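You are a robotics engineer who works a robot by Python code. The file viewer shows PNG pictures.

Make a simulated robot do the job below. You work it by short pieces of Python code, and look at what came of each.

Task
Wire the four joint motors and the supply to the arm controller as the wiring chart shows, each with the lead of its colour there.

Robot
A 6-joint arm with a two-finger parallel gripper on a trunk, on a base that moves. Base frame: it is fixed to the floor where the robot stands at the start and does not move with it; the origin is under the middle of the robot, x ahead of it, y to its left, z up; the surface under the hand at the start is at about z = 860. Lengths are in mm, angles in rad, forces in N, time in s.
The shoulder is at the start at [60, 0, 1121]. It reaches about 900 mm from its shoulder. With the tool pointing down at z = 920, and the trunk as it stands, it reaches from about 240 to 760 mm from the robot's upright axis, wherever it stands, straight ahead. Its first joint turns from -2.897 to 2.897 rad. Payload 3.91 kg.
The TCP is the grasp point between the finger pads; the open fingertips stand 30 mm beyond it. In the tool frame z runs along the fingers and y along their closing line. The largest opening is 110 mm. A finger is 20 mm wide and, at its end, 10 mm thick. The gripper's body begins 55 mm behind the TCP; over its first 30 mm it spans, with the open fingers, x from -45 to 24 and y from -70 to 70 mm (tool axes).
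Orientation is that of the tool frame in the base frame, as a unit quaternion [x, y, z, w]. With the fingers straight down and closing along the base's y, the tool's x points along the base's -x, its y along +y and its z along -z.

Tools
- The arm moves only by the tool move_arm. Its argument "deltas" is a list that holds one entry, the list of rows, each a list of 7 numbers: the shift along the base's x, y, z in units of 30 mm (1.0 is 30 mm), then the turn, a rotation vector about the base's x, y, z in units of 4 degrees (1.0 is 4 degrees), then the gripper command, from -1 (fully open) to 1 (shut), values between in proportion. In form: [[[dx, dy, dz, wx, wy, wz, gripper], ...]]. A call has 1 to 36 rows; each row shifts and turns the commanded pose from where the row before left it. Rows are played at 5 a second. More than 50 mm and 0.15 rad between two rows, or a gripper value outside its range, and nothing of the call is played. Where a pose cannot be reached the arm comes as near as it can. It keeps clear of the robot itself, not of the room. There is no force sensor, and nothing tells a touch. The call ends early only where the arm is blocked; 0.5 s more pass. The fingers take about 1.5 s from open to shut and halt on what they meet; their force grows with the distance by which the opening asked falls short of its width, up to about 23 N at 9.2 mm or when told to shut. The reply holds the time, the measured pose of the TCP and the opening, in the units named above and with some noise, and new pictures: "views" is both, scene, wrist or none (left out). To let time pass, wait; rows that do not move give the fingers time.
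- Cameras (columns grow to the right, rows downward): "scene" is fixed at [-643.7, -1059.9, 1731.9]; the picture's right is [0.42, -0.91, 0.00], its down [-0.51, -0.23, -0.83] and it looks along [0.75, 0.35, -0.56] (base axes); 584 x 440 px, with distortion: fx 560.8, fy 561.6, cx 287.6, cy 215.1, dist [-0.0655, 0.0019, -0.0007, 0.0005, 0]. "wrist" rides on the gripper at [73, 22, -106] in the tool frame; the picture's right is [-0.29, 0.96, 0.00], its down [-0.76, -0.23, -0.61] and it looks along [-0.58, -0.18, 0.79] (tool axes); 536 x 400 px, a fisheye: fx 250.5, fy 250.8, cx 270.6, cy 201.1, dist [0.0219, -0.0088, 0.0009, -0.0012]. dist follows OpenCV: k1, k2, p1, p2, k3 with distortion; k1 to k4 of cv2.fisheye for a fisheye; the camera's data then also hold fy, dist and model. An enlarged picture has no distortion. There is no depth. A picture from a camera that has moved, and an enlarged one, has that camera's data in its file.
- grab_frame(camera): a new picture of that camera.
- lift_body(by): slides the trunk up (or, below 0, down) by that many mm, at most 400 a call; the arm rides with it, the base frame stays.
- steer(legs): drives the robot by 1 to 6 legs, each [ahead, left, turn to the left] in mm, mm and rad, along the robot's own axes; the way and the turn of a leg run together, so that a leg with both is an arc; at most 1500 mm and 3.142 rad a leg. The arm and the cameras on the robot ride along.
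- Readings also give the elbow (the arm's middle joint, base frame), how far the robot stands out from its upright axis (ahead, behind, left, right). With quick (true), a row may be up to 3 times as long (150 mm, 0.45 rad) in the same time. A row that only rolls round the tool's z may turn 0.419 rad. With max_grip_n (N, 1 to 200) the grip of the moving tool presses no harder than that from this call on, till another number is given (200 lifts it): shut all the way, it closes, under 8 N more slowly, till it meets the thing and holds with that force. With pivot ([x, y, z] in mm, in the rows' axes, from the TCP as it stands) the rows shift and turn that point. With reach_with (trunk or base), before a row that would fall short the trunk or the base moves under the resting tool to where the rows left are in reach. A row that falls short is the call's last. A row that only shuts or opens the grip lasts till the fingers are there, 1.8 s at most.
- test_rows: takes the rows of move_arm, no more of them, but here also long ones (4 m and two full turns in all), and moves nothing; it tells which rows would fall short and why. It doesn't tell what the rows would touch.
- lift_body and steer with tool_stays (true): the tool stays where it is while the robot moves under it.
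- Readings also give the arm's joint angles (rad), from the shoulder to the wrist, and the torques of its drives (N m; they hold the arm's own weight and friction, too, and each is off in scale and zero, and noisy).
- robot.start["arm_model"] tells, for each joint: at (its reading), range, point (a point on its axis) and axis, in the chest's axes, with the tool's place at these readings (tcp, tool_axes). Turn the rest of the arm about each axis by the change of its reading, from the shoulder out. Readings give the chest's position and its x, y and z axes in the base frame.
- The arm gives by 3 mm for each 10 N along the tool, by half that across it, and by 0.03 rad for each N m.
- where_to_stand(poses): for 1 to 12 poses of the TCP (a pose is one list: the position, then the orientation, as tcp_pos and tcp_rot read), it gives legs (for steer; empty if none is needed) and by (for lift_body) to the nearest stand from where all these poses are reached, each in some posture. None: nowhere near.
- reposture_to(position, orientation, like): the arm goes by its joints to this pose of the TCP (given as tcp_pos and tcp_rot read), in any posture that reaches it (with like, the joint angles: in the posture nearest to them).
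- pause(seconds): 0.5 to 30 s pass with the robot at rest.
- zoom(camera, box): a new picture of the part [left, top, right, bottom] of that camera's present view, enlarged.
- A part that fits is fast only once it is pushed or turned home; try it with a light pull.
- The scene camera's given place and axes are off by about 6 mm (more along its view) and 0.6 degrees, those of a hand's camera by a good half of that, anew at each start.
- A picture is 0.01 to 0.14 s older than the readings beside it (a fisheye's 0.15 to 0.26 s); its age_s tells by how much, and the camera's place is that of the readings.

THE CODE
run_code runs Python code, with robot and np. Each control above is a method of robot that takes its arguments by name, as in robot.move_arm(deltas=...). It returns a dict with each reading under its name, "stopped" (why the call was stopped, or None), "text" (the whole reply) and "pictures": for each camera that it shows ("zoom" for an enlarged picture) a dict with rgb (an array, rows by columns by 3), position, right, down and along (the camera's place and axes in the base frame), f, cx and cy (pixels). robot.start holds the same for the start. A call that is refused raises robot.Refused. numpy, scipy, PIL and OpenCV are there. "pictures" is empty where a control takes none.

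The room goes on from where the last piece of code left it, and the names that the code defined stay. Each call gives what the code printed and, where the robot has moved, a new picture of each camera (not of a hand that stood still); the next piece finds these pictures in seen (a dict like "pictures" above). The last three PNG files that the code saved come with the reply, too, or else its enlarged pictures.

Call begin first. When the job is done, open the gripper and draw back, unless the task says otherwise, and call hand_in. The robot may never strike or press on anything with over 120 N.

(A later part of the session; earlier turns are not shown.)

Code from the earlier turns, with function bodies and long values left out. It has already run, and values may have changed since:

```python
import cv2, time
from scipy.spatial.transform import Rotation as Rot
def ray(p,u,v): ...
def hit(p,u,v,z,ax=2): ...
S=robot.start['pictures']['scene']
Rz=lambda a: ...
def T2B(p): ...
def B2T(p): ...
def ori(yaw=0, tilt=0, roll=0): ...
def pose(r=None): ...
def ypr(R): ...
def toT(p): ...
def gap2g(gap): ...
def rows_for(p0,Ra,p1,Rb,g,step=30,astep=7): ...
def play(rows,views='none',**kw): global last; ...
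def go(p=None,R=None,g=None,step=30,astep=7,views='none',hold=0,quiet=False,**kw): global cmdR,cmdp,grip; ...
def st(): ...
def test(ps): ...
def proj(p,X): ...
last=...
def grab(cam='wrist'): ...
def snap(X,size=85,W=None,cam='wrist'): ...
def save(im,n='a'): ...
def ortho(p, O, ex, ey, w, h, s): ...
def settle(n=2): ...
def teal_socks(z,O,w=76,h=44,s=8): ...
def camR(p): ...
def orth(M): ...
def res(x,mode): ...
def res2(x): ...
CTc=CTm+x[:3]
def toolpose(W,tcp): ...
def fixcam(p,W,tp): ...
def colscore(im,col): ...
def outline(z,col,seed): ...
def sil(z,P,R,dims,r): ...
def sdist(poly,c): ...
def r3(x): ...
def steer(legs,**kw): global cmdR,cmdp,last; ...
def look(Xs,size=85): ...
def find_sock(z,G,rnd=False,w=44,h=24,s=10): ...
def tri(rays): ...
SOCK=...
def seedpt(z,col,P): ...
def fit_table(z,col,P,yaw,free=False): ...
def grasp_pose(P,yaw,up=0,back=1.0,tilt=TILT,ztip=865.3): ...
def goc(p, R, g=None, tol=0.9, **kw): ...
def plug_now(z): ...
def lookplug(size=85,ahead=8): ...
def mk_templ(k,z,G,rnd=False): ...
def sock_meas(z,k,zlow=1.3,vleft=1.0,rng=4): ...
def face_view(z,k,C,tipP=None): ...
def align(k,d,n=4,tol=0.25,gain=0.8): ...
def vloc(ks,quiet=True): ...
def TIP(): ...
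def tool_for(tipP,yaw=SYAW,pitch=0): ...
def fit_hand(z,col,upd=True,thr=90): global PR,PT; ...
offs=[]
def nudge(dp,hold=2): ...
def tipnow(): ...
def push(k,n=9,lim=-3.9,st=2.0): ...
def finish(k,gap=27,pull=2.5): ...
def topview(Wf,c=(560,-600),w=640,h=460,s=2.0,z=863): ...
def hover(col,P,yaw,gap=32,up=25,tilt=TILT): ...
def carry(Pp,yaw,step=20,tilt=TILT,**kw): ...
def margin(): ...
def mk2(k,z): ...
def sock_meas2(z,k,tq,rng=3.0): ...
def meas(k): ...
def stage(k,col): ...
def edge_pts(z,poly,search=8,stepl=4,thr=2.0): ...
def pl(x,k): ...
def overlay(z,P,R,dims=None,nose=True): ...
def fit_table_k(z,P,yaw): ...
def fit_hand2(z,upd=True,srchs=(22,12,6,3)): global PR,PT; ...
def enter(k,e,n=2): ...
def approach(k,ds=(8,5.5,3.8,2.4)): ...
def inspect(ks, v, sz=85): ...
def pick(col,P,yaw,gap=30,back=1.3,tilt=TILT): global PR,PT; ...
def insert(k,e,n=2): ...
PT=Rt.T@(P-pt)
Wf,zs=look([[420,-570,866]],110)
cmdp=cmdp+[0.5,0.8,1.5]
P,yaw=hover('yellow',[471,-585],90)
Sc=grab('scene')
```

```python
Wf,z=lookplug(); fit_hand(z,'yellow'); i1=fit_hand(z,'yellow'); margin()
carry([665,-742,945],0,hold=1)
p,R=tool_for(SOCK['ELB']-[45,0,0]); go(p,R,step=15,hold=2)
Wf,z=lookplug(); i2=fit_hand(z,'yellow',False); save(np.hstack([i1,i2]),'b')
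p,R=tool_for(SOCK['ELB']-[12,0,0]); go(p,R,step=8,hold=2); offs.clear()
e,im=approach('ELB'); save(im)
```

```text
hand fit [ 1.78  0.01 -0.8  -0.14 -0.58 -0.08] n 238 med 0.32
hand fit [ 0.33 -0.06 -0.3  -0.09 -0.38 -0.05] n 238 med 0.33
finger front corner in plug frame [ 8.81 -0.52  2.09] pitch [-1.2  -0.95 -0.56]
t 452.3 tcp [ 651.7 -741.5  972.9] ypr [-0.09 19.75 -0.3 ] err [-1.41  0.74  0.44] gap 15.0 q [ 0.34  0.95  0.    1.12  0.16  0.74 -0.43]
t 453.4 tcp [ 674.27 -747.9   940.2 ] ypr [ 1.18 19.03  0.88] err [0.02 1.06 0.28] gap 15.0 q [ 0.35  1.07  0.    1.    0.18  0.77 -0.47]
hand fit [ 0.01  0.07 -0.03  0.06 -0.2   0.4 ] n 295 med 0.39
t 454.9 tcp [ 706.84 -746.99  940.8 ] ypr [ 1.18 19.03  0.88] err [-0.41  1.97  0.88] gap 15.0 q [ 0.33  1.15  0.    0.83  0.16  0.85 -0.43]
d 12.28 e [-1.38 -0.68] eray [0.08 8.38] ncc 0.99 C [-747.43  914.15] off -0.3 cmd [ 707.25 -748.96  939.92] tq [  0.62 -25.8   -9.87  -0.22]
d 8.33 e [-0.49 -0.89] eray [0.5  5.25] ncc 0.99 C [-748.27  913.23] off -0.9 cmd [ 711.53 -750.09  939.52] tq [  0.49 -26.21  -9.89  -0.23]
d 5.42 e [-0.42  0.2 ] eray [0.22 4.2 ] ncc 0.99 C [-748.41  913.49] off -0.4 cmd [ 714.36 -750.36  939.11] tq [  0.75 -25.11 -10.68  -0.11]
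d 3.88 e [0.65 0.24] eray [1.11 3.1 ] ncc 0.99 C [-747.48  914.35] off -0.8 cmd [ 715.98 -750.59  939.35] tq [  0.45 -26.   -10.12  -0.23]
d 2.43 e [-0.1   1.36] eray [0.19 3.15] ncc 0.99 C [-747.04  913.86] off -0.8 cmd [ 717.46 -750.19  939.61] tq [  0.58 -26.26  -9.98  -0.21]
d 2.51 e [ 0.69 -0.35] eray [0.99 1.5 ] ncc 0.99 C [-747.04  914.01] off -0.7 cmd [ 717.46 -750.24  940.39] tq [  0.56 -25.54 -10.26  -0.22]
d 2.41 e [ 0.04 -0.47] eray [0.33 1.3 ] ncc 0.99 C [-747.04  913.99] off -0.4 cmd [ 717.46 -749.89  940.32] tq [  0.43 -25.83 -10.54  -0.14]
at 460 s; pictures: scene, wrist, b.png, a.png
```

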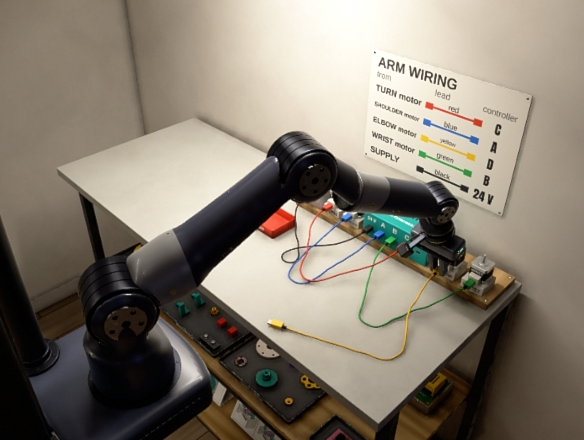

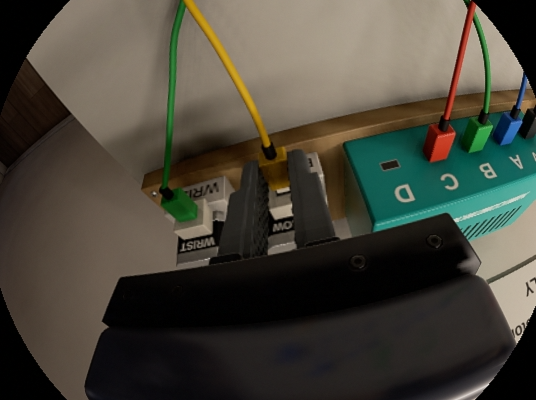

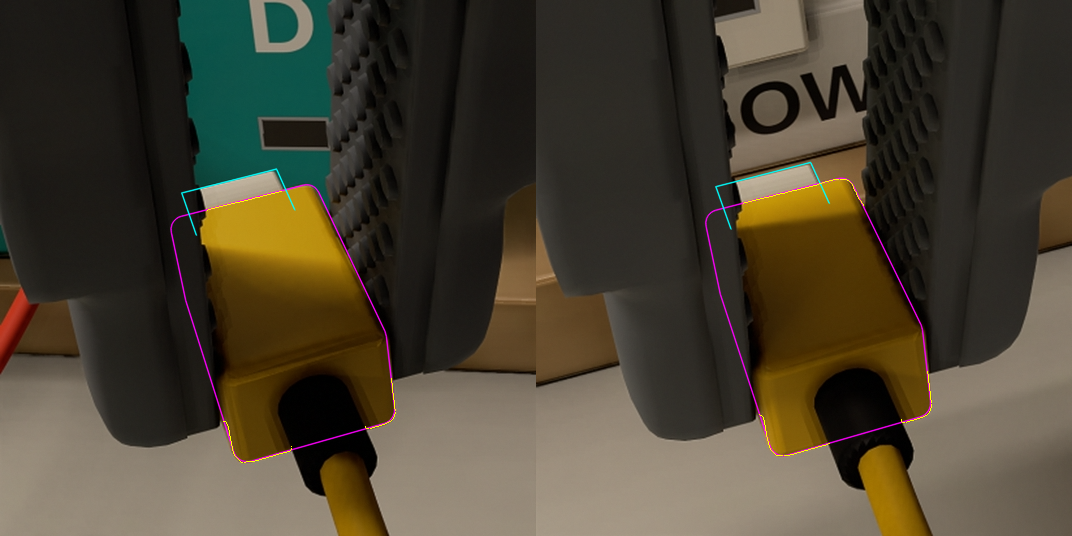

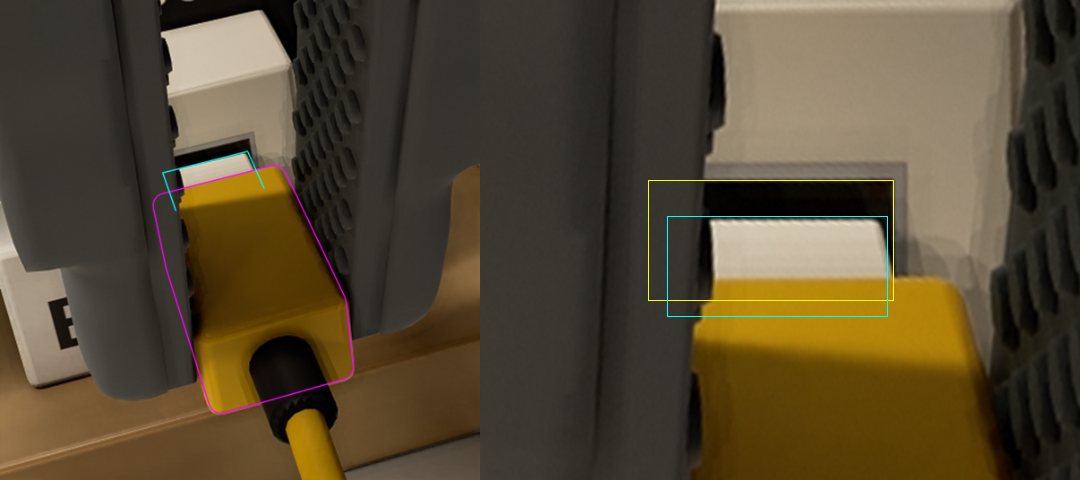

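```python
insert('ELB',e)
```

```text
d 0.80 e [-0.4  -0.24] eray [-0.31  0.35] ncc 1.00 C [-747.33  913.66] off -0.3 cmd [ 719.06 -749.86  940.21] tq [  0.18 -26.46 -10.07  -0.18]
d -0.87 e [-0.25  0.34] eray [-0.35 -0.3 ] ncc 0.96 C [-746.94  913.82] off -0.5 cmd [ 720.66 -750.01  940.19] tq [  0.03 -25.42 -11.35  -0.4 ]
cmd tip depth 3.4 tip-sock [2.51 0.59 0.29] tq [  0.28 -26.66 -11.29  -0.73]
cmd tip depth 5.4 tip-sock [2.06 0.67 0.28] tq [ -0.92 -26.73 -14.27  -1.35]
cmd tip depth 7.4 tip-sock [ 3.37  0.32 -0.26] tq [ -2.11 -27.58 -14.49  -1.69]
cmd tip depth 9.4 tip-sock [ 5.06  0.2  -0.15] tq [ -2.87 -28.88 -16.81  -2.11]
cmd tip depth 11.4 tip-sock [ 7.55  0.06 -0.63] tq [ -2.29 -28.74 -15.45  -1.85]
cmd tip depth 13.4 tip-sock [ 8.36 -0.23 -0.38] tq [ -2.61 -29.02 -16.13  -2.17]
cmd tip depth 15.4 tip-sock [ 8.47  0.18 -0.57] tq [ -3.7  -29.13 -18.28  -3.21]
cmd tip depth 17.4 tip-sock [ 8.21  0.44 -0.85] tq [ -4.4  -29.55 -19.93  -3.82]
cmd tip depth 19.4 tip-sock [ 8.58  0.96 -0.23] tq [ -4.37 -30.43 -22.62  -4.81]
at 467 s; pictures: scene, wrist, c.png, a.png, b.png
```

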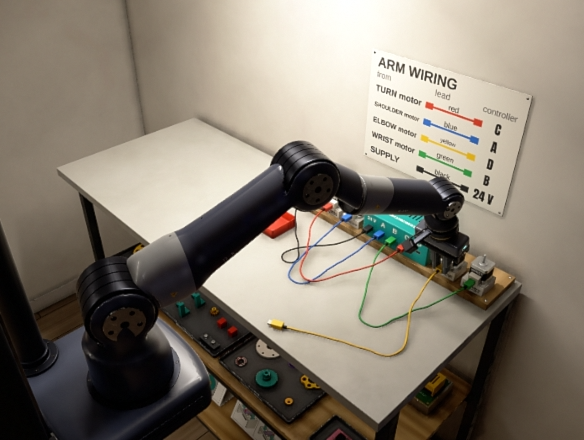

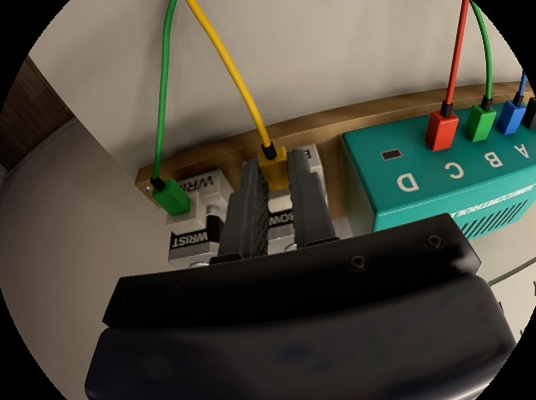

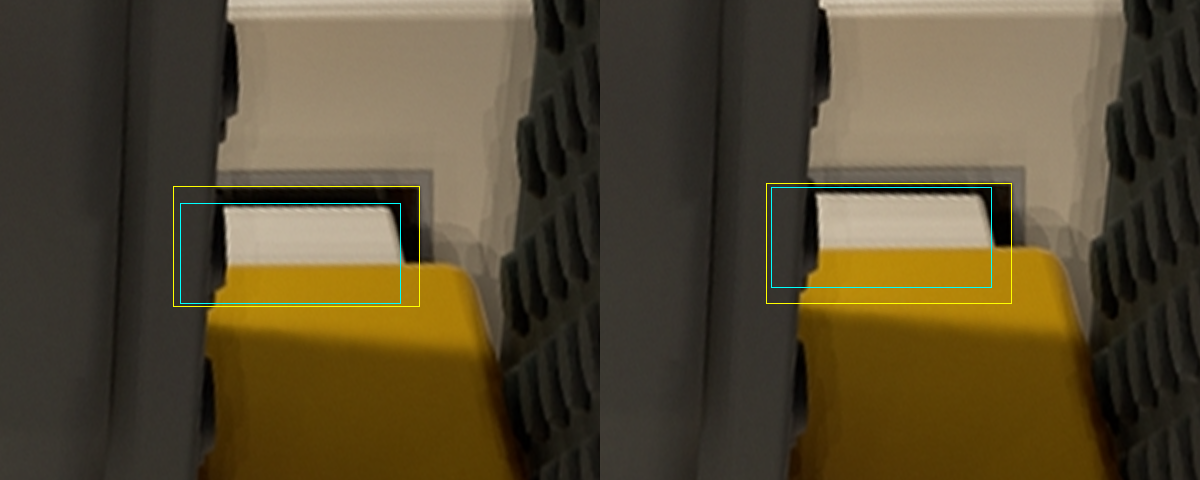

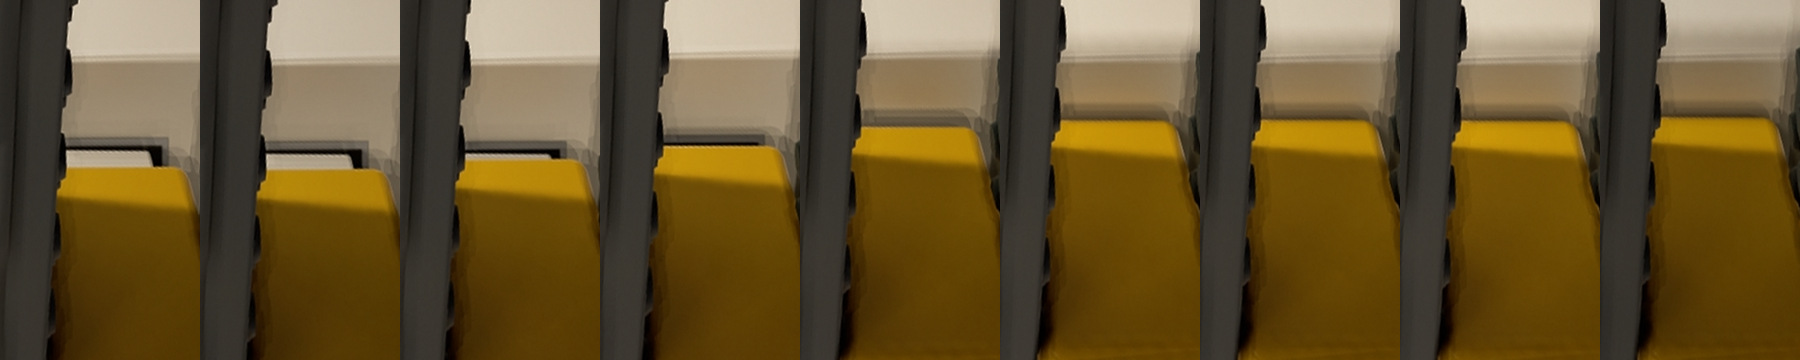

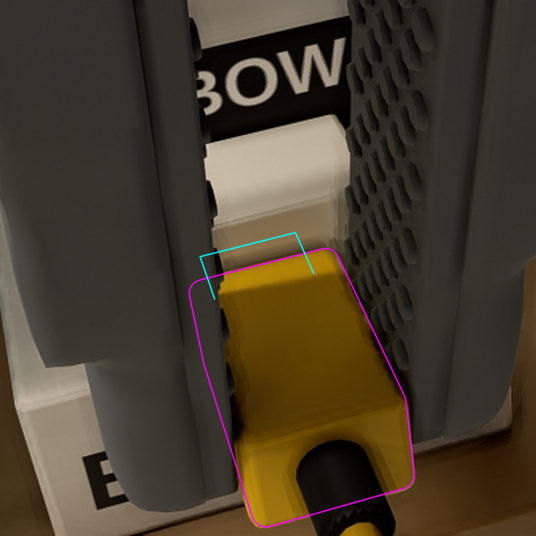

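```python
save(finish('ELB'),'b')
go([620,-720,1040],ori(0,15))
go([430,-600,1020],ori(40,5),g=gap2g(90),hold=2)
Wf,zs=look([[375,-580,866]],110); z=zs[0]
sd=seedpt(z,'yellow',np.array([375,-580,866])); P=hit(z,*sd,869); print(P)
P,yaw=fit_table(z,'yellow',P,110); save(overlay(z,P,Rz(np.radians(yaw))))
```

```text
home cmd depth 19.4 tip-sock [ 8.58  0.96 -0.23] tq [ -4.37 -30.43 -22.62  -4.81]
eased cmd depth 10.8 tip-sock [ 8.84  0.62 -0.31] tq [ -0.69 -27.41 -14.39  -1.44]
pull cmd depth 5.8 tip-sock [ 8.27  0.35 -0.08] tq [  2.23 -28.12  -8.35   0.87]
neutral cmd depth 8.6 tip-sock [ 8.36  0.44 -0.59] tq [  1.75 -27.56 -11.29   0.04]
t 474.0 tcp [ 707.17 -749.44  984.8 ] ypr [ 1.21 18.77  0.95] err [-0.71  0.51  0.61] gap 26.9 q [ 0.33  1.09  0.    0.8   0.15  0.94 -0.41]
t 475.2 tcp [ 618.38 -718.38 1040.4 ] ypr [-0.04 14.89 -0.18] err [-1.62  1.62  0.4 ] gap 26.9 q [ 0.31  0.79  0.    1.17  0.09  0.93 -0.35]
t 477.2 tcp [ 425.71 -601.37 1021.7 ] ypr [39.91  5.05 -0.34] err [-4.29 -1.37  1.7 ] gap 90.2 q [ 0.16  0.43  0.    1.84  0.09  0.81 -0.91]
[ 372.21 -582.14  869.  ]
fit [ 373.37 -583.33  113.69] med 0.29 94
at 477 s; pictures: scene, wrist, b.png, a.png
```

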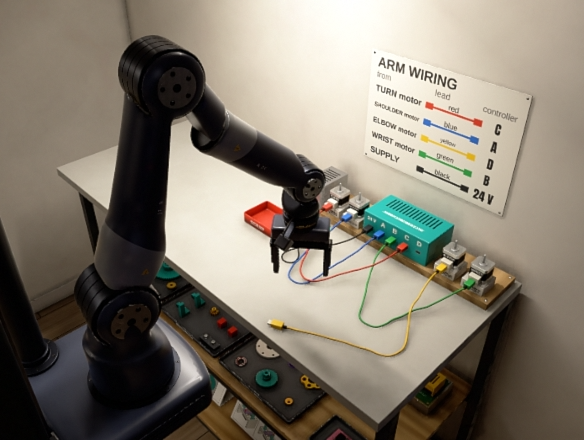

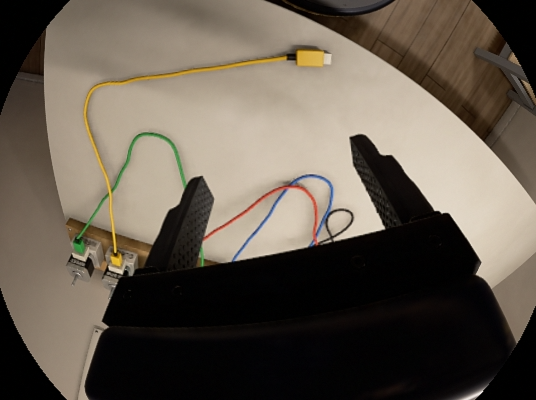

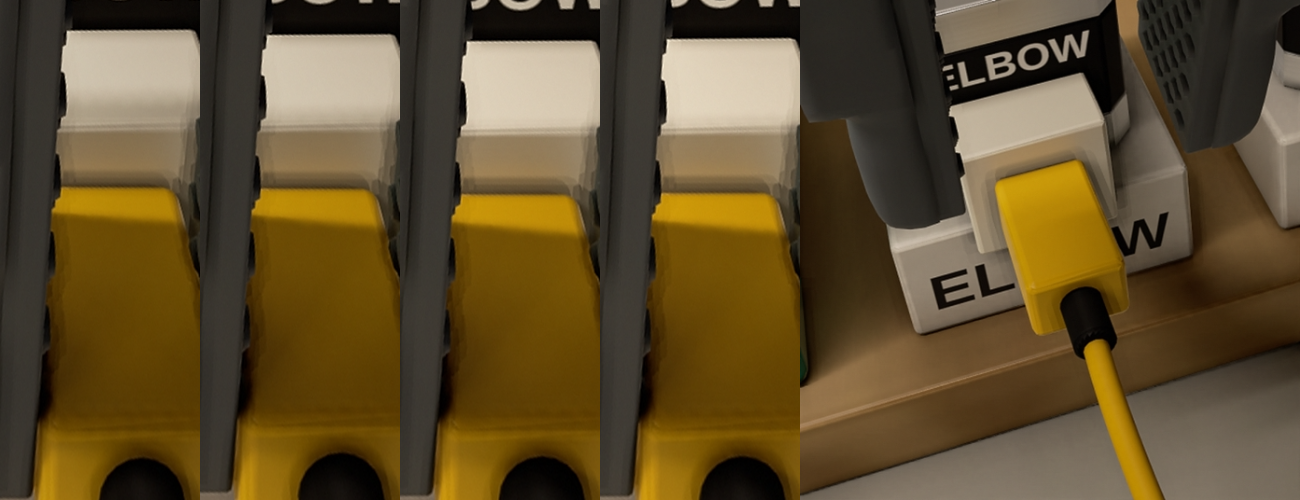

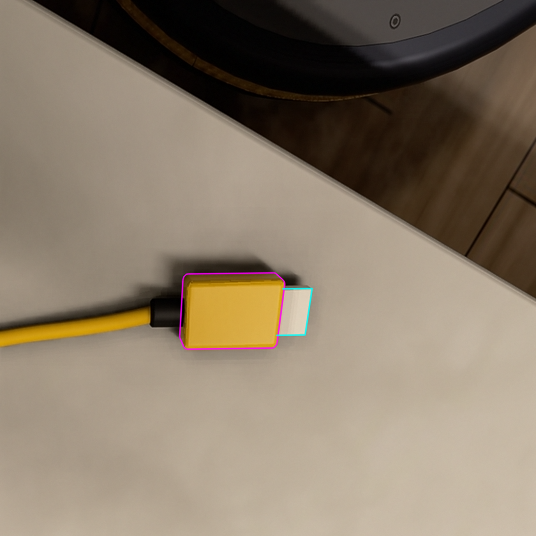

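```python
P,yaw=hover('yellow',P,yaw)
pick('yellow',P,yaw)
carry([410,-575,930],100)
carry([500,-580,970],70)
carry([595,-630,970],25,hold=2)
Wf,z=lookplug(); fit_hand(z,'yellow'); i1=fit_hand(z,'yellow'); margin()
carry([655,-670,945],0,hold=1)
p,R=tool_for(SOCK['D']-[45,0,0]); go(p,R,step=15,hold=2)
Wf,z=lookplug(); i2=fit_hand(z,'yellow',False); save(np.hstack([i1,i2]),'b')
p,R=tool_for(SOCK['D']-[12,0,0]); go(p,R,step=8,hold=2); offs.clear()
e,im=approach('D'); save(im)
```

```text
t 481.6 tcp [ 377.28 -589.76  922.1 ] ypr [113.7   19.97   0.06] err [-0.62  3.88  3.61] gap 31.6 q [ 0.28  0.71  0.    1.88  0.38  0.81 -2.55]
fit [ 372.6  -583.29  113.72] med 0.47 269
e0 [0.76 4.46 1.5 ] e1 [ 0.13 -0.98  1.47]
t 483.7 tcp [ 377.94 -595.2   893.9 ] ypr [113.56  20.05   0.17] err [1.3  2.24 1.61] gap 29.9 q [ 0.29  0.79  0.    1.87  0.39  0.76 -2.59]
plug in tool [-2.1   0.67 30.48] tip z 866.3216742449746
t 485.1 tcp [ 377.37 -595.11  896.9 ] ypr [113.56  20.05   0.17] err [0.72 2.34 4.61] gap 14.9 q [ 0.29  0.78  0.    1.87  0.39  0.76 -2.59]
t 487.2 tcp [ 413.48 -587.94  960.5 ] ypr [99.95 20.13  0.11] err [ 1.01 -0.78  2.58] gap 14.9 q [ 0.27  0.64  0.    1.81  0.41  0.89 -2.3 ]
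t 488.8 tcp [ 495.55 -590.24 1000.2 ] ypr [70.26 19.95 -0.03] err [-0.51  1.52  2.28] gap 14.9 q [ 0.24  0.63  0.    1.63  0.45  0.89 -1.75]
t 491.2 tcp [ 584.56 -635.63 1000.6 ] ypr [25.32 19.94 -0.05] err [ 0.66 -0.1   2.68] gap 14.9 q [ 0.24  0.73  0.    1.45  0.33  0.7  -0.89]
hand fit [-0.34  0.04 -1.69 -0.67 -0.15 -0.01] n 296 med 0.49
hand fit [ 0.63 -0.11 -0.57 -0.32 -0.69 -0.09] n 297 med 0.43
finger front corner in plug frame [ 8.06 -0.62  4.79] pitch [-1.97 -0.83 -0.51]
t 493.0 tcp [ 643.91 -668.17  976.8 ] ypr [ 0.27 20.18 -0.05] err [1.6  2.02 1.62] gap 14.9 q [ 0.22  0.89  0.    1.25  0.12  0.67 -0.3 ]
t 494.1 tcp [ 674.08 -672.84  944.4 ] ypr [ 0.96 19.36  1.69] err [1.57 2.48 1.68] gap 14.9 q [ 0.23  1.01  0.    1.1   0.16  0.71 -0.34]
hand fit [ 0.08  0.07 -0.09  0.17 -0.28  0.45] n 322 med 0.45
t 495.6 tcp [ 706.36 -672.8   944.  ] ypr [ 0.95 19.25  1.67] err [0.84 2.53 1.28] gap 14.9 q [ 0.22  1.09  0.    0.94  0.14  0.79 -0.3 ]
d 10.73 e [-1.65 -0.26] eray [-0.46  7.8 ] ncc 0.97 C [-673.03  915.29] off 1.3 cmd [ 705.52 -675.33  942.72] tq [  0.67 -25.07  -9.51  -0.23]
d 7.85 e [ 0.84 -1.58] eray [1.71 4.3 ] ncc 0.96 C [-673.88  914.82] off 1.6 cmd [ 708.24 -676.71  942.67] tq [  0.22 -24.32 -10.21  -0.14]
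d 5.81 e [-0.19 -1.42] eray [0.45 2.95] ncc 0.94 C [-673.44  913.61] off 0.5 cmd [ 710.6  -676.18  941.84] tq [  0.65 -24.97  -9.62  -0.21]
d 3.63 e [-0.19 -0.23] eray [0.21 2.5 ] ncc 0.94 C [-672.24  915.59] off 1.8 cmd [ 712.61 -676.28  941.11] tq [  0.66 -25.32  -9.55  -0.21]
d 2.62 e [-0.28 -0.57] eray [0.01 1.4 ] ncc 0.93 C [-672.61  913.62] off 0.2 cmd [ 713.84 -676.38  941.1 ] tq [  0.37 -25.18  -9.71  -0.24]
at 499 s; pictures: scene, wrist, b.png, a.png
```

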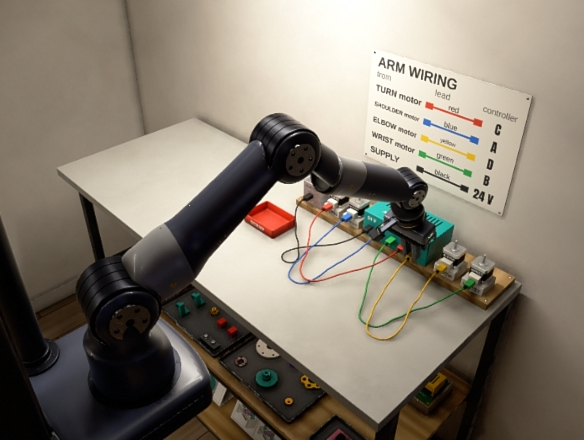

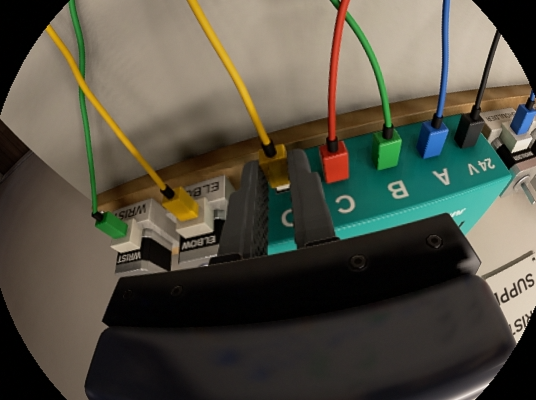

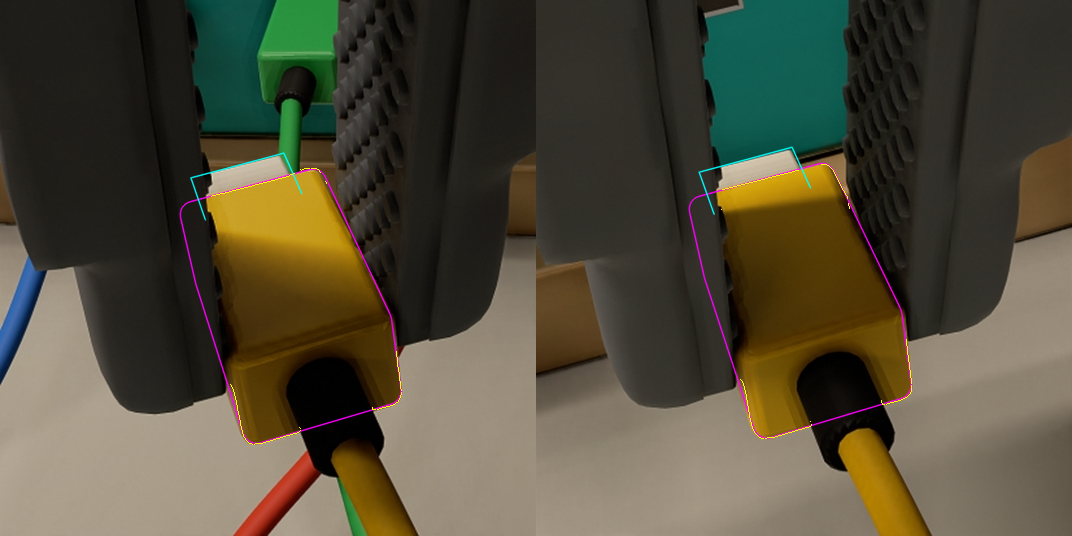

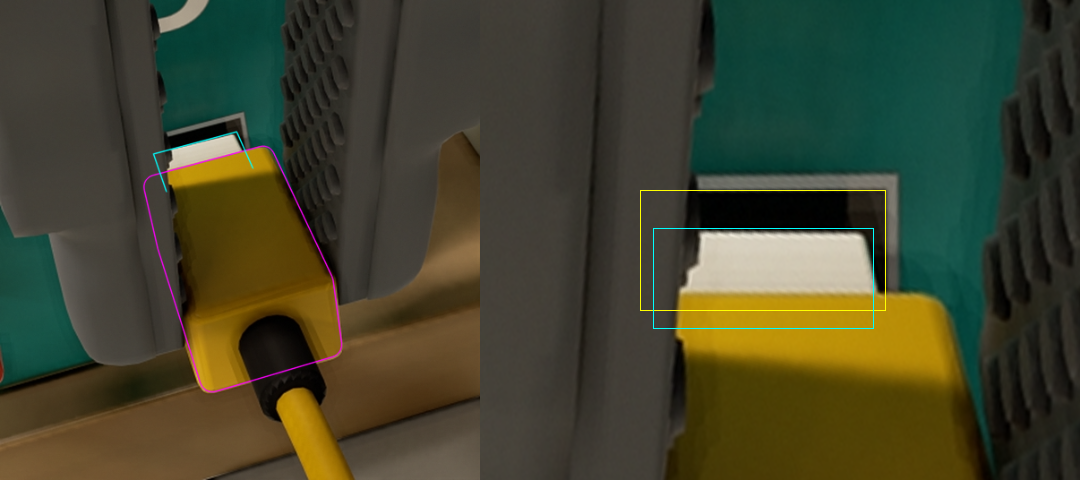

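```python
PT=PT+np.array([0,0.3,0])
e=e+np.array([0,-0.3,0.25])
insert('D',e)
```

```text
d 1.13 e [-0.7  -0.64] eray [-0.58  0.2 ] ncc 0.90 C [-673.1   913.93] off 0.8 cmd [ 715.44 -676.6   941.05] tq [  0.36 -24.86  -9.72  -0.26]
d -0.28 e [-0.1   0.11] eray [-0.13 -0.1 ] ncc 0.92 C [-672.93  913.67] off 0.6 cmd [ 717.04 -676.86  940.87] tq [  0.21 -24.75 -10.24  -0.22]
cmd tip depth 1.5 tip-sock [ 2.77 -0.24  0.52] tq [ -0.2  -25.5  -10.94  -0.73]
cmd tip depth 3.5 tip-sock [ 2.98 -0.41 -0.02] tq [ -0.07 -26.31 -13.25  -1.33]
cmd tip depth 5.5 tip-sock [ 3.47 -0.12 -0.61] tq [ -0.45 -26.47 -13.94  -1.57]
cmd tip depth 7.5 tip-sock [ 3.3   0.31 -0.33] tq [ -0.42 -26.57 -14.79  -1.8 ]
cmd tip depth 9.5 tip-sock [4.23 0.01 1.48] tq [ -1.13 -26.95 -17.05  -2.41]
cmd tip depth 11.5 tip-sock [ 8.16  0.22 -0.82] tq [ -0.78 -26.72 -14.7   -1.96]
cmd tip depth 13.5 tip-sock [9.19 0.27 0.24] tq [ -2.   -28.1  -16.63  -2.46]
cmd tip depth 15.5 tip-sock [ 8.87  0.57 -0.41] tq [ -2.76 -28.91 -19.    -3.3 ]
cmd tip depth 17.5 tip-sock [ 8.68  0.18 -0.33] tq [ -3.16 -29.61 -20.74  -3.89]
cmd tip depth 19.5 tip-sock [ 8.63  0.38 -0.6 ] tq [ -2.92 -30.51 -23.23  -4.85]
at 507 s; pictures: scene, wrist, c.png, a.png, b.png
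```

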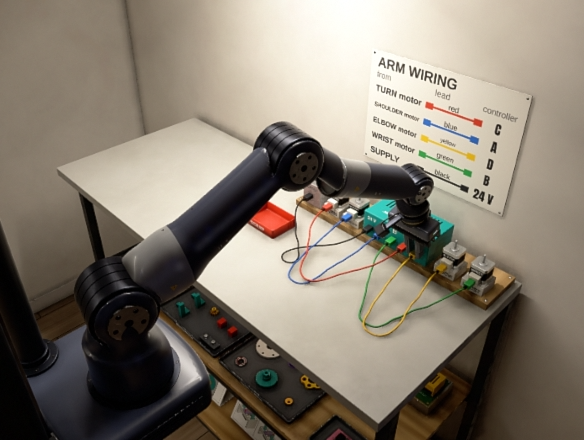

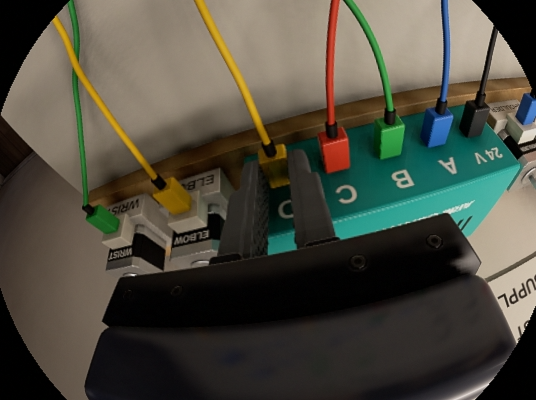

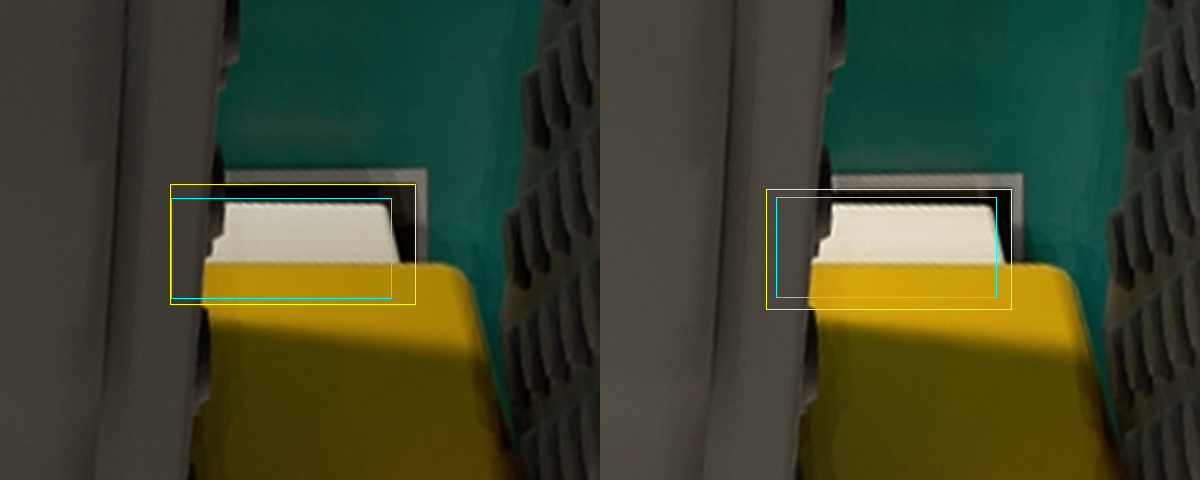

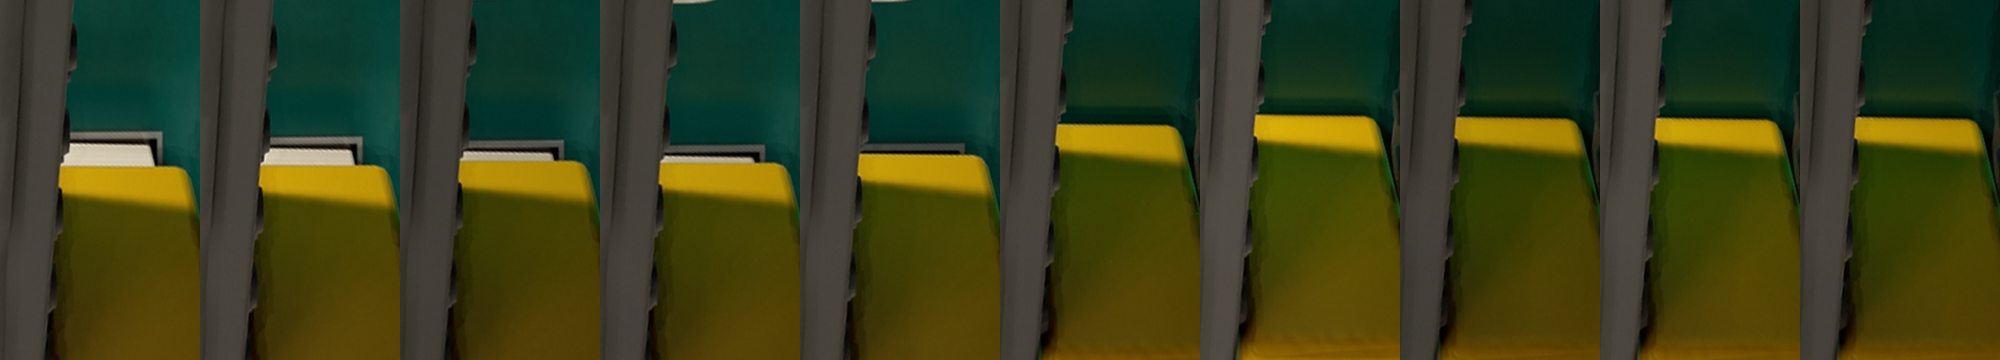

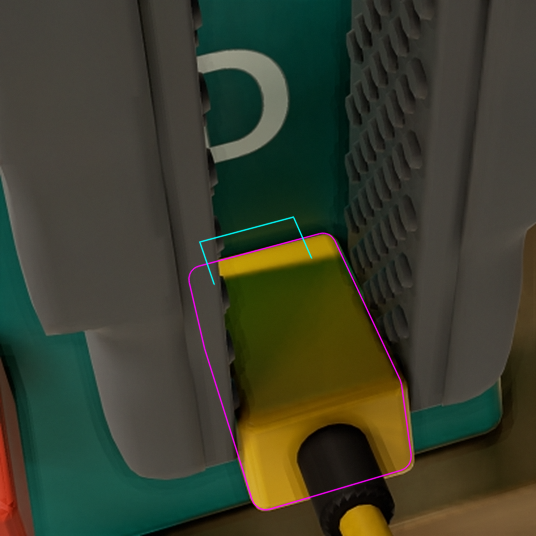

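```python
save(finish('D',gap=24),'b')
go([660,-640,1070],ori(0,15))
def top_pose(vc,uc=735,zc=1140,lean=15):
    R=Rot.from_rotvec([0,-np.radians(lean),0]).as_matrix()@ori(-90,0); return np.array([uc,vc,zc])-R@CTc,R
tps=[top_pose(v) for v in(-690,-540,-330)]
for p,R in tps: print(p,R[:,2])
test([([660,-640,1070],ori(-60,5))]+tps)
```

```text
home cmd depth 19.5 tip-sock [ 8.63  0.38 -0.6 ] tq [ -2.92 -30.51 -23.23  -4.85]
eased cmd depth 10.9 tip-sock [8.3  0.91 0.26] tq [ -2.6  -26.4  -13.71  -1.23]
pull cmd depth 6.3 tip-sock [8.96 0.85 0.84] tq [ -0.36 -27.4   -9.6    0.18]
neutral cmd depth 9.1 tip-sock [8.67 0.74 0.78] tq [ -0.24 -27.46 -13.49  -0.74]
t 513.8 tcp [ 708.13 -676.18  987.9 ] ypr [ 0.97 18.88  1.71] err [1.48 0.6  3.03] gap 24.0 q [ 0.22  1.03  0.    0.91  0.13  0.89 -0.29]
t 515.0 tcp [ 660.06 -635.48 1073.5 ] ypr [ 0.15 15.16 -0.39] err [0.06 4.52 3.5 ] gap 24.0 q [ 0.15  0.81  0.    1.03  0.04  1.03 -0.15]
[ 742.78 -764.27 1035.69] [ 0.26  0.   -0.97]
[ 742.78 -614.27 1035.69] [ 0.26  0.   -0.97]
[ 742.78 -404.27 1035.69] [ 0.26  0.   -0.97]
every row is in reach
at 515 s; pictures: scene, wrist, b.png
```

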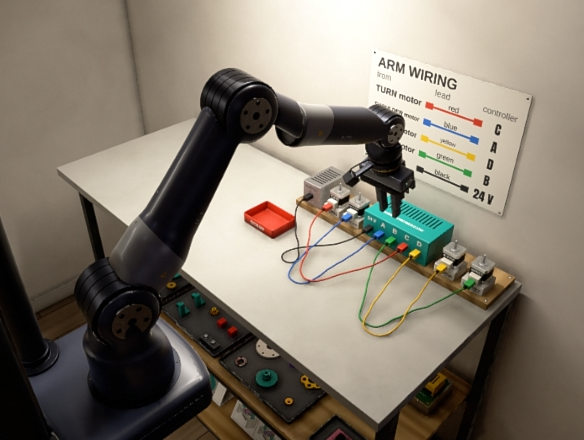

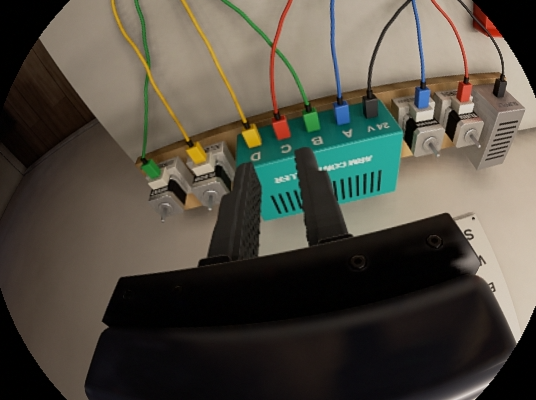

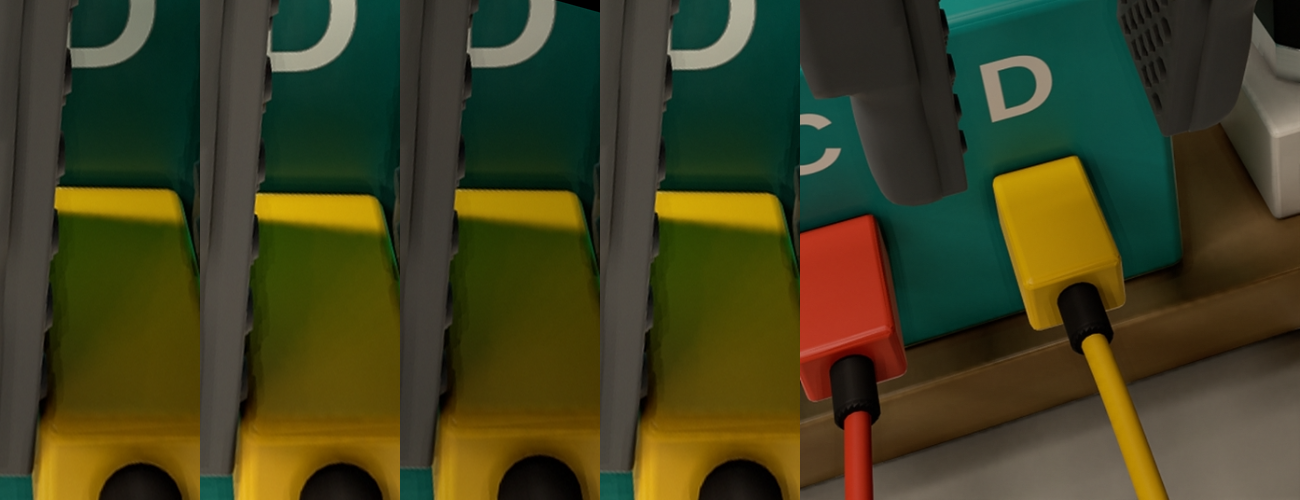

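```python
go([660,-640,1080],ori(-60,5),g=gap2g(110))
ims={}
for vc,ks in [(-700,['WRI','ELB']),(-590,['D','C','B']),(-480,['A','V24']),(-370,['SHO','TURN']),(-290,['SUP'])]:
    p,R=top_pose(vc,741,1152,17)
    if not go(p,R,hold=2): break
    Wf,zs=look([SOCK[k]-[8,0,0] for k in ks],80)
    for k,z in zip(ks,zs):
        im=ortho(z,SOCK[k]+[-10,0,3],[0,-1,0],[-1,0,0],36,56,10)[0]; cv2.putText(im,k,(8,545),0,0.8,(255,255,255),2); ims[k]=im
order=['SUP','TURN','SHO','ELB','WRI','V24','A','B','C','D']
save(np.vstack([np.hstack([ims[k] for k in order[:5]]),np.hstack([ims[k] for k in order[5:]])]))
```

```text
t 517.3 tcp [ 661.1  -637.54 1082.7 ] ypr [-60.1    5.09  -0.45] err [1.1  2.46 2.7 ] gap 110.0 q [ 0.12  0.93  0.    0.78 -0.08  1.38  0.95]
t 519.0 tcp [ 754.21 -773.76 1049.8 ] ypr [-90.13   0.05  16.91] err [1.79 0.51 1.78] gap 110.0 q [0.34 1.26 0.   0.25 0.1  1.35 1.24]
t 520.3 tcp [ 753.72 -662.55 1051.1 ] ypr [-90.2   -0.02  16.8 ] err [1.31 1.72 3.08] gap 110.0 q [0.17 1.12 0.   0.53 0.05 1.2  1.4 ]
t 521.7 tcp [ 754.78 -552.76 1050.5 ] ypr [-90.2   -0.02  16.8 ] err [2.36 1.5  2.48] gap 110.0 q [ 0.01  1.09  0.    0.59 -0.    1.16  1.58]
t 523.7 tcp [ 753.26 -443.8  1050.9 ] ypr [-90.2   -0.02  16.8 ] err [0.84 0.47 2.88] gap 110.0 q [-0.17  1.13  0.    0.52 -0.06  1.2   1.76]
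t 524.8 tcp [ 752.36 -362.89 1049.8 ] ypr [-90.2   -0.02  16.8 ] err [-0.06  1.38  1.78] gap 110.0 q [-0.28  1.22  0.    0.35 -0.09  1.29  1.88]
at 525 s; pictures: scene, wrist, a.png
```

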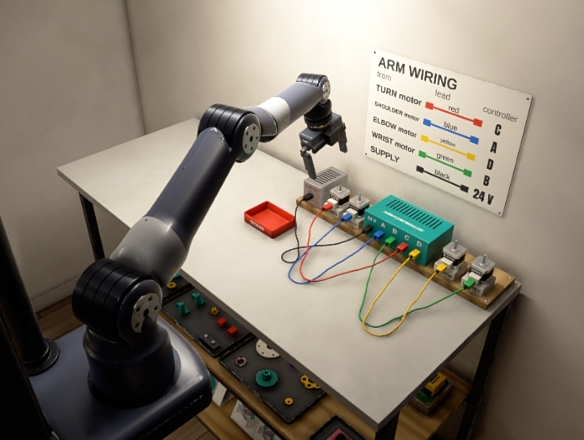

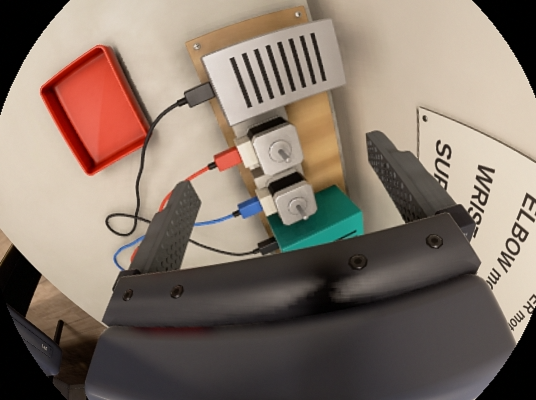

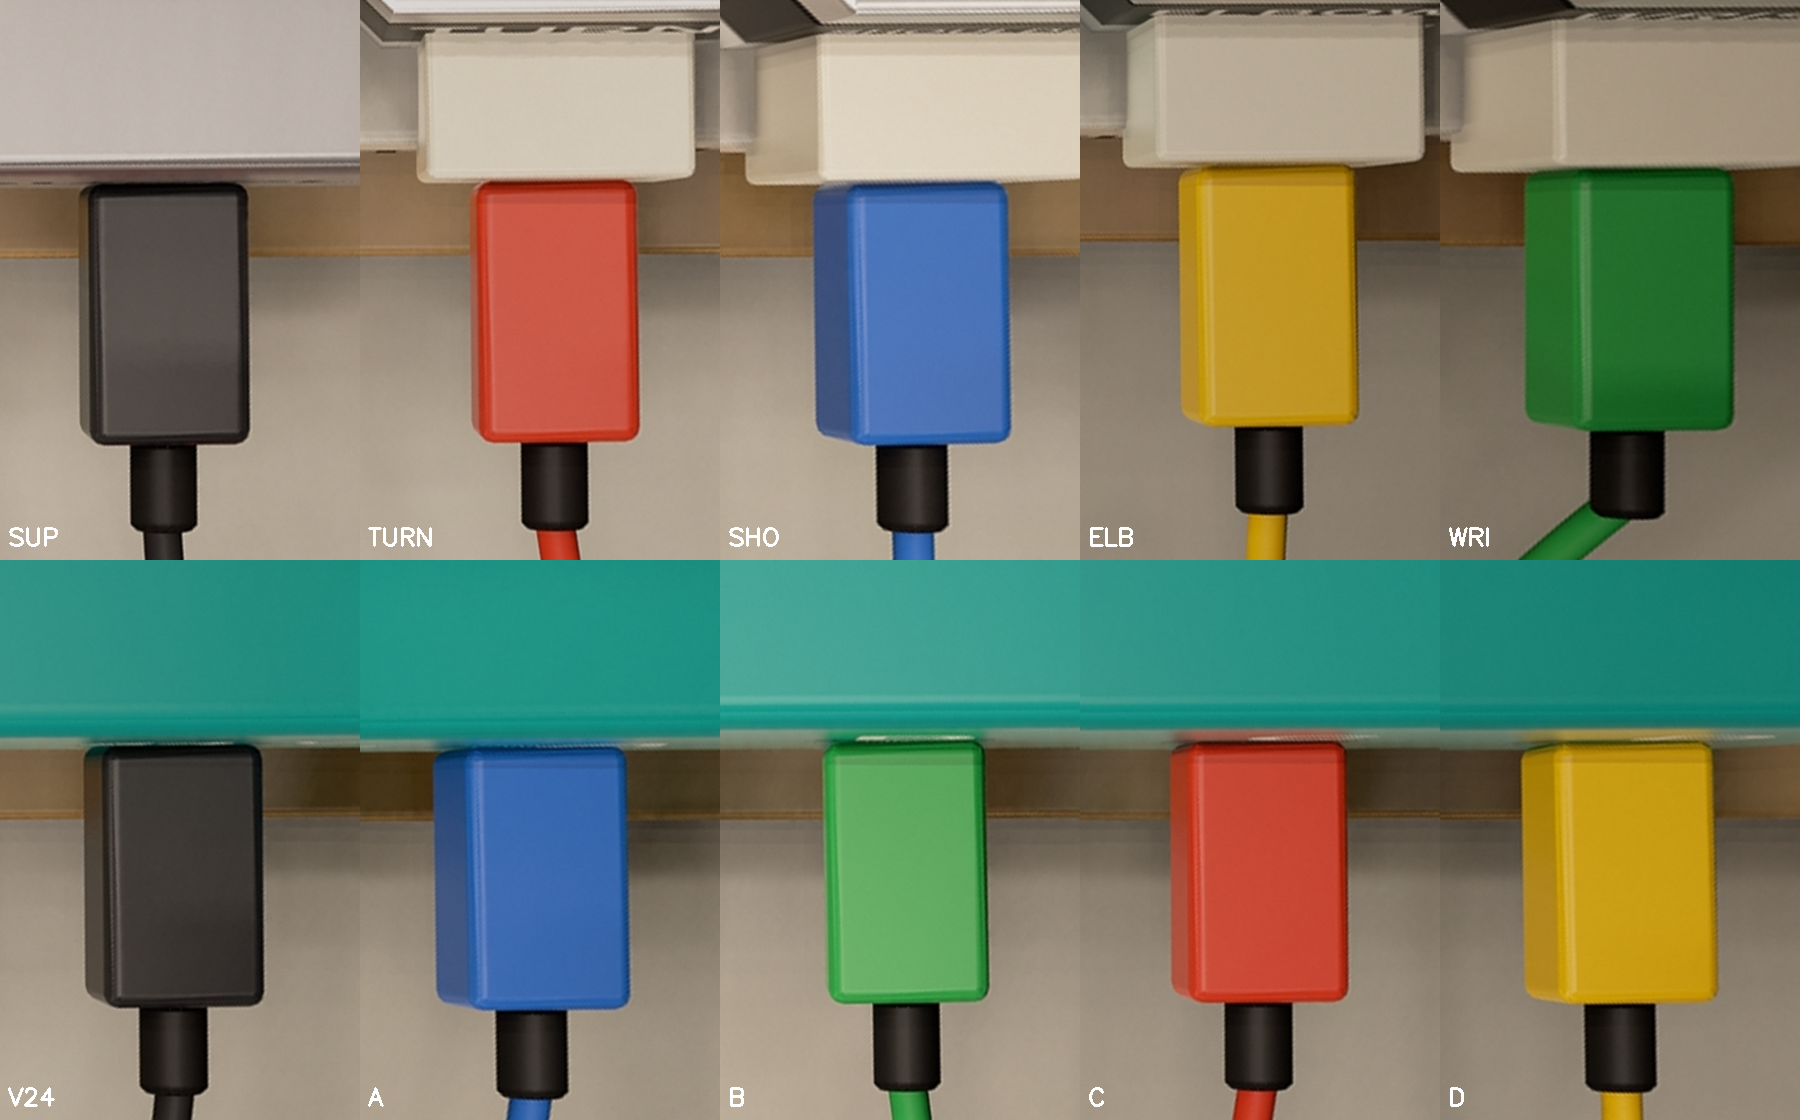

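```python
go([620,-420,1130],ori(-50,5),g=-1.0)
go([440,-470,1200],ori(0,0),hold=2)
last=robot.pause(seconds=3)
r=robot.zoom(camera='scene',box=[235,160,515,345]); save(r['pictures']['zoom'],'a')
Sc=grab('scene'); save(np.hstack([S['rgb'][190:250,235:305],Sc['rgb'][190:250,235:305]]).repeat(6,0).repeat(6,1),'c')
r=robot.zoom(camera='scene',box=[350,40,550,220]); z=toT(r['pictures']['zoom'])
C=hit(z,290,235,890,0); save(ortho(z,C,[0,-1,0],[0,0,-1],440,300,1.8)[0],'b')
```

```text
t 526.7 tcp [ 620.41 -419.96 1133.1 ] ypr [-49.81   5.04  -0.33] err [0.41 0.04 3.1 ] gap 110.0 q [-0.26  0.81  0.    0.84 -0.08  1.46  1.14]
t 529.2 tcp [ 441.22 -465.7  1205.9 ] ypr [-0.07 -0.16 -0.38] err [1.22 4.3  5.9 ] gap 110.0 q [-0.22  0.27  0.    1.42 -0.01  1.46  0.23]
at 532 s; pictures: scene, wrist, a.png, c.png, b.png
```

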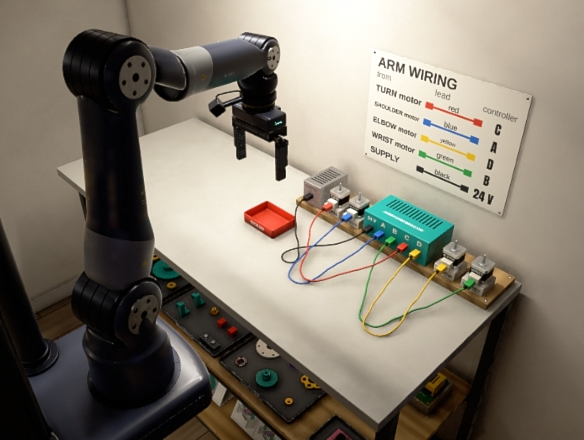

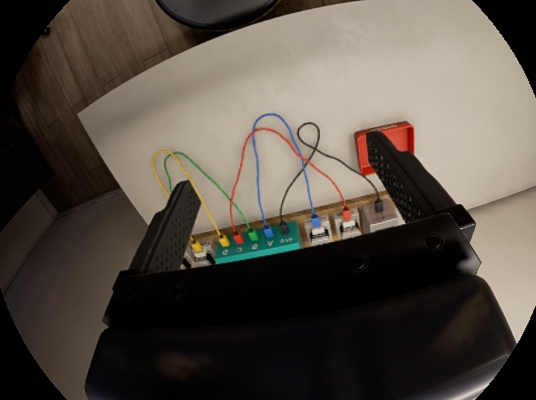

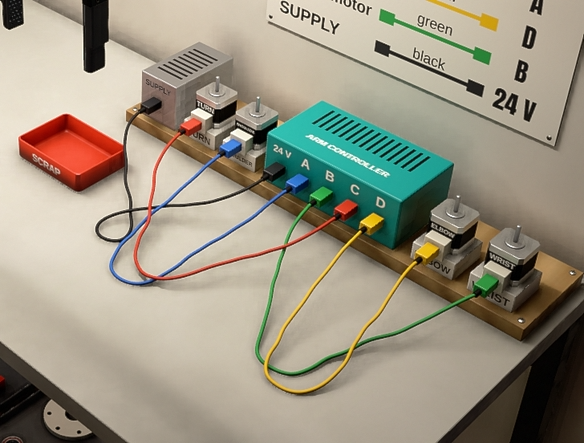

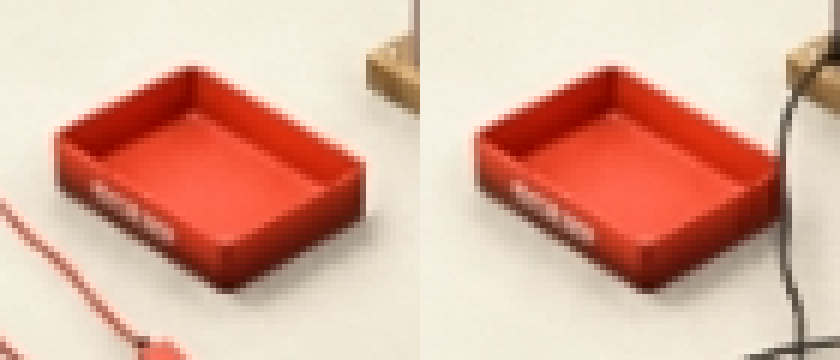

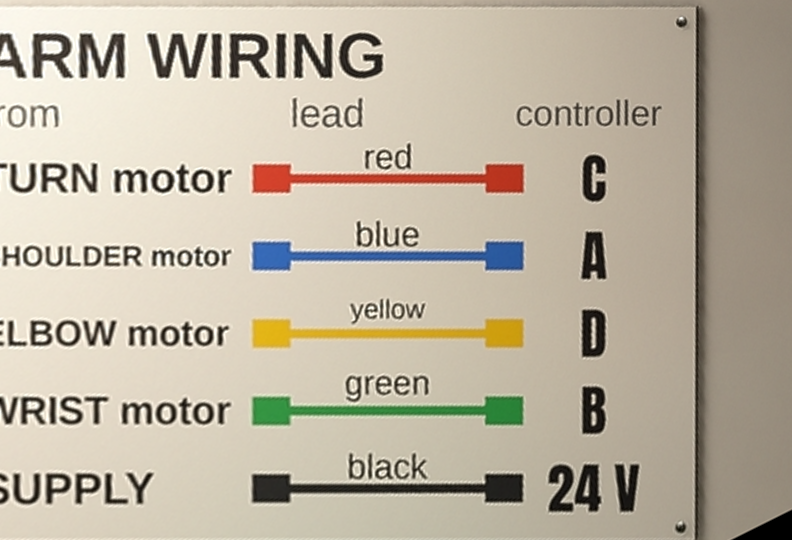

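Request:
hand_in()

```text
Handed in.
```

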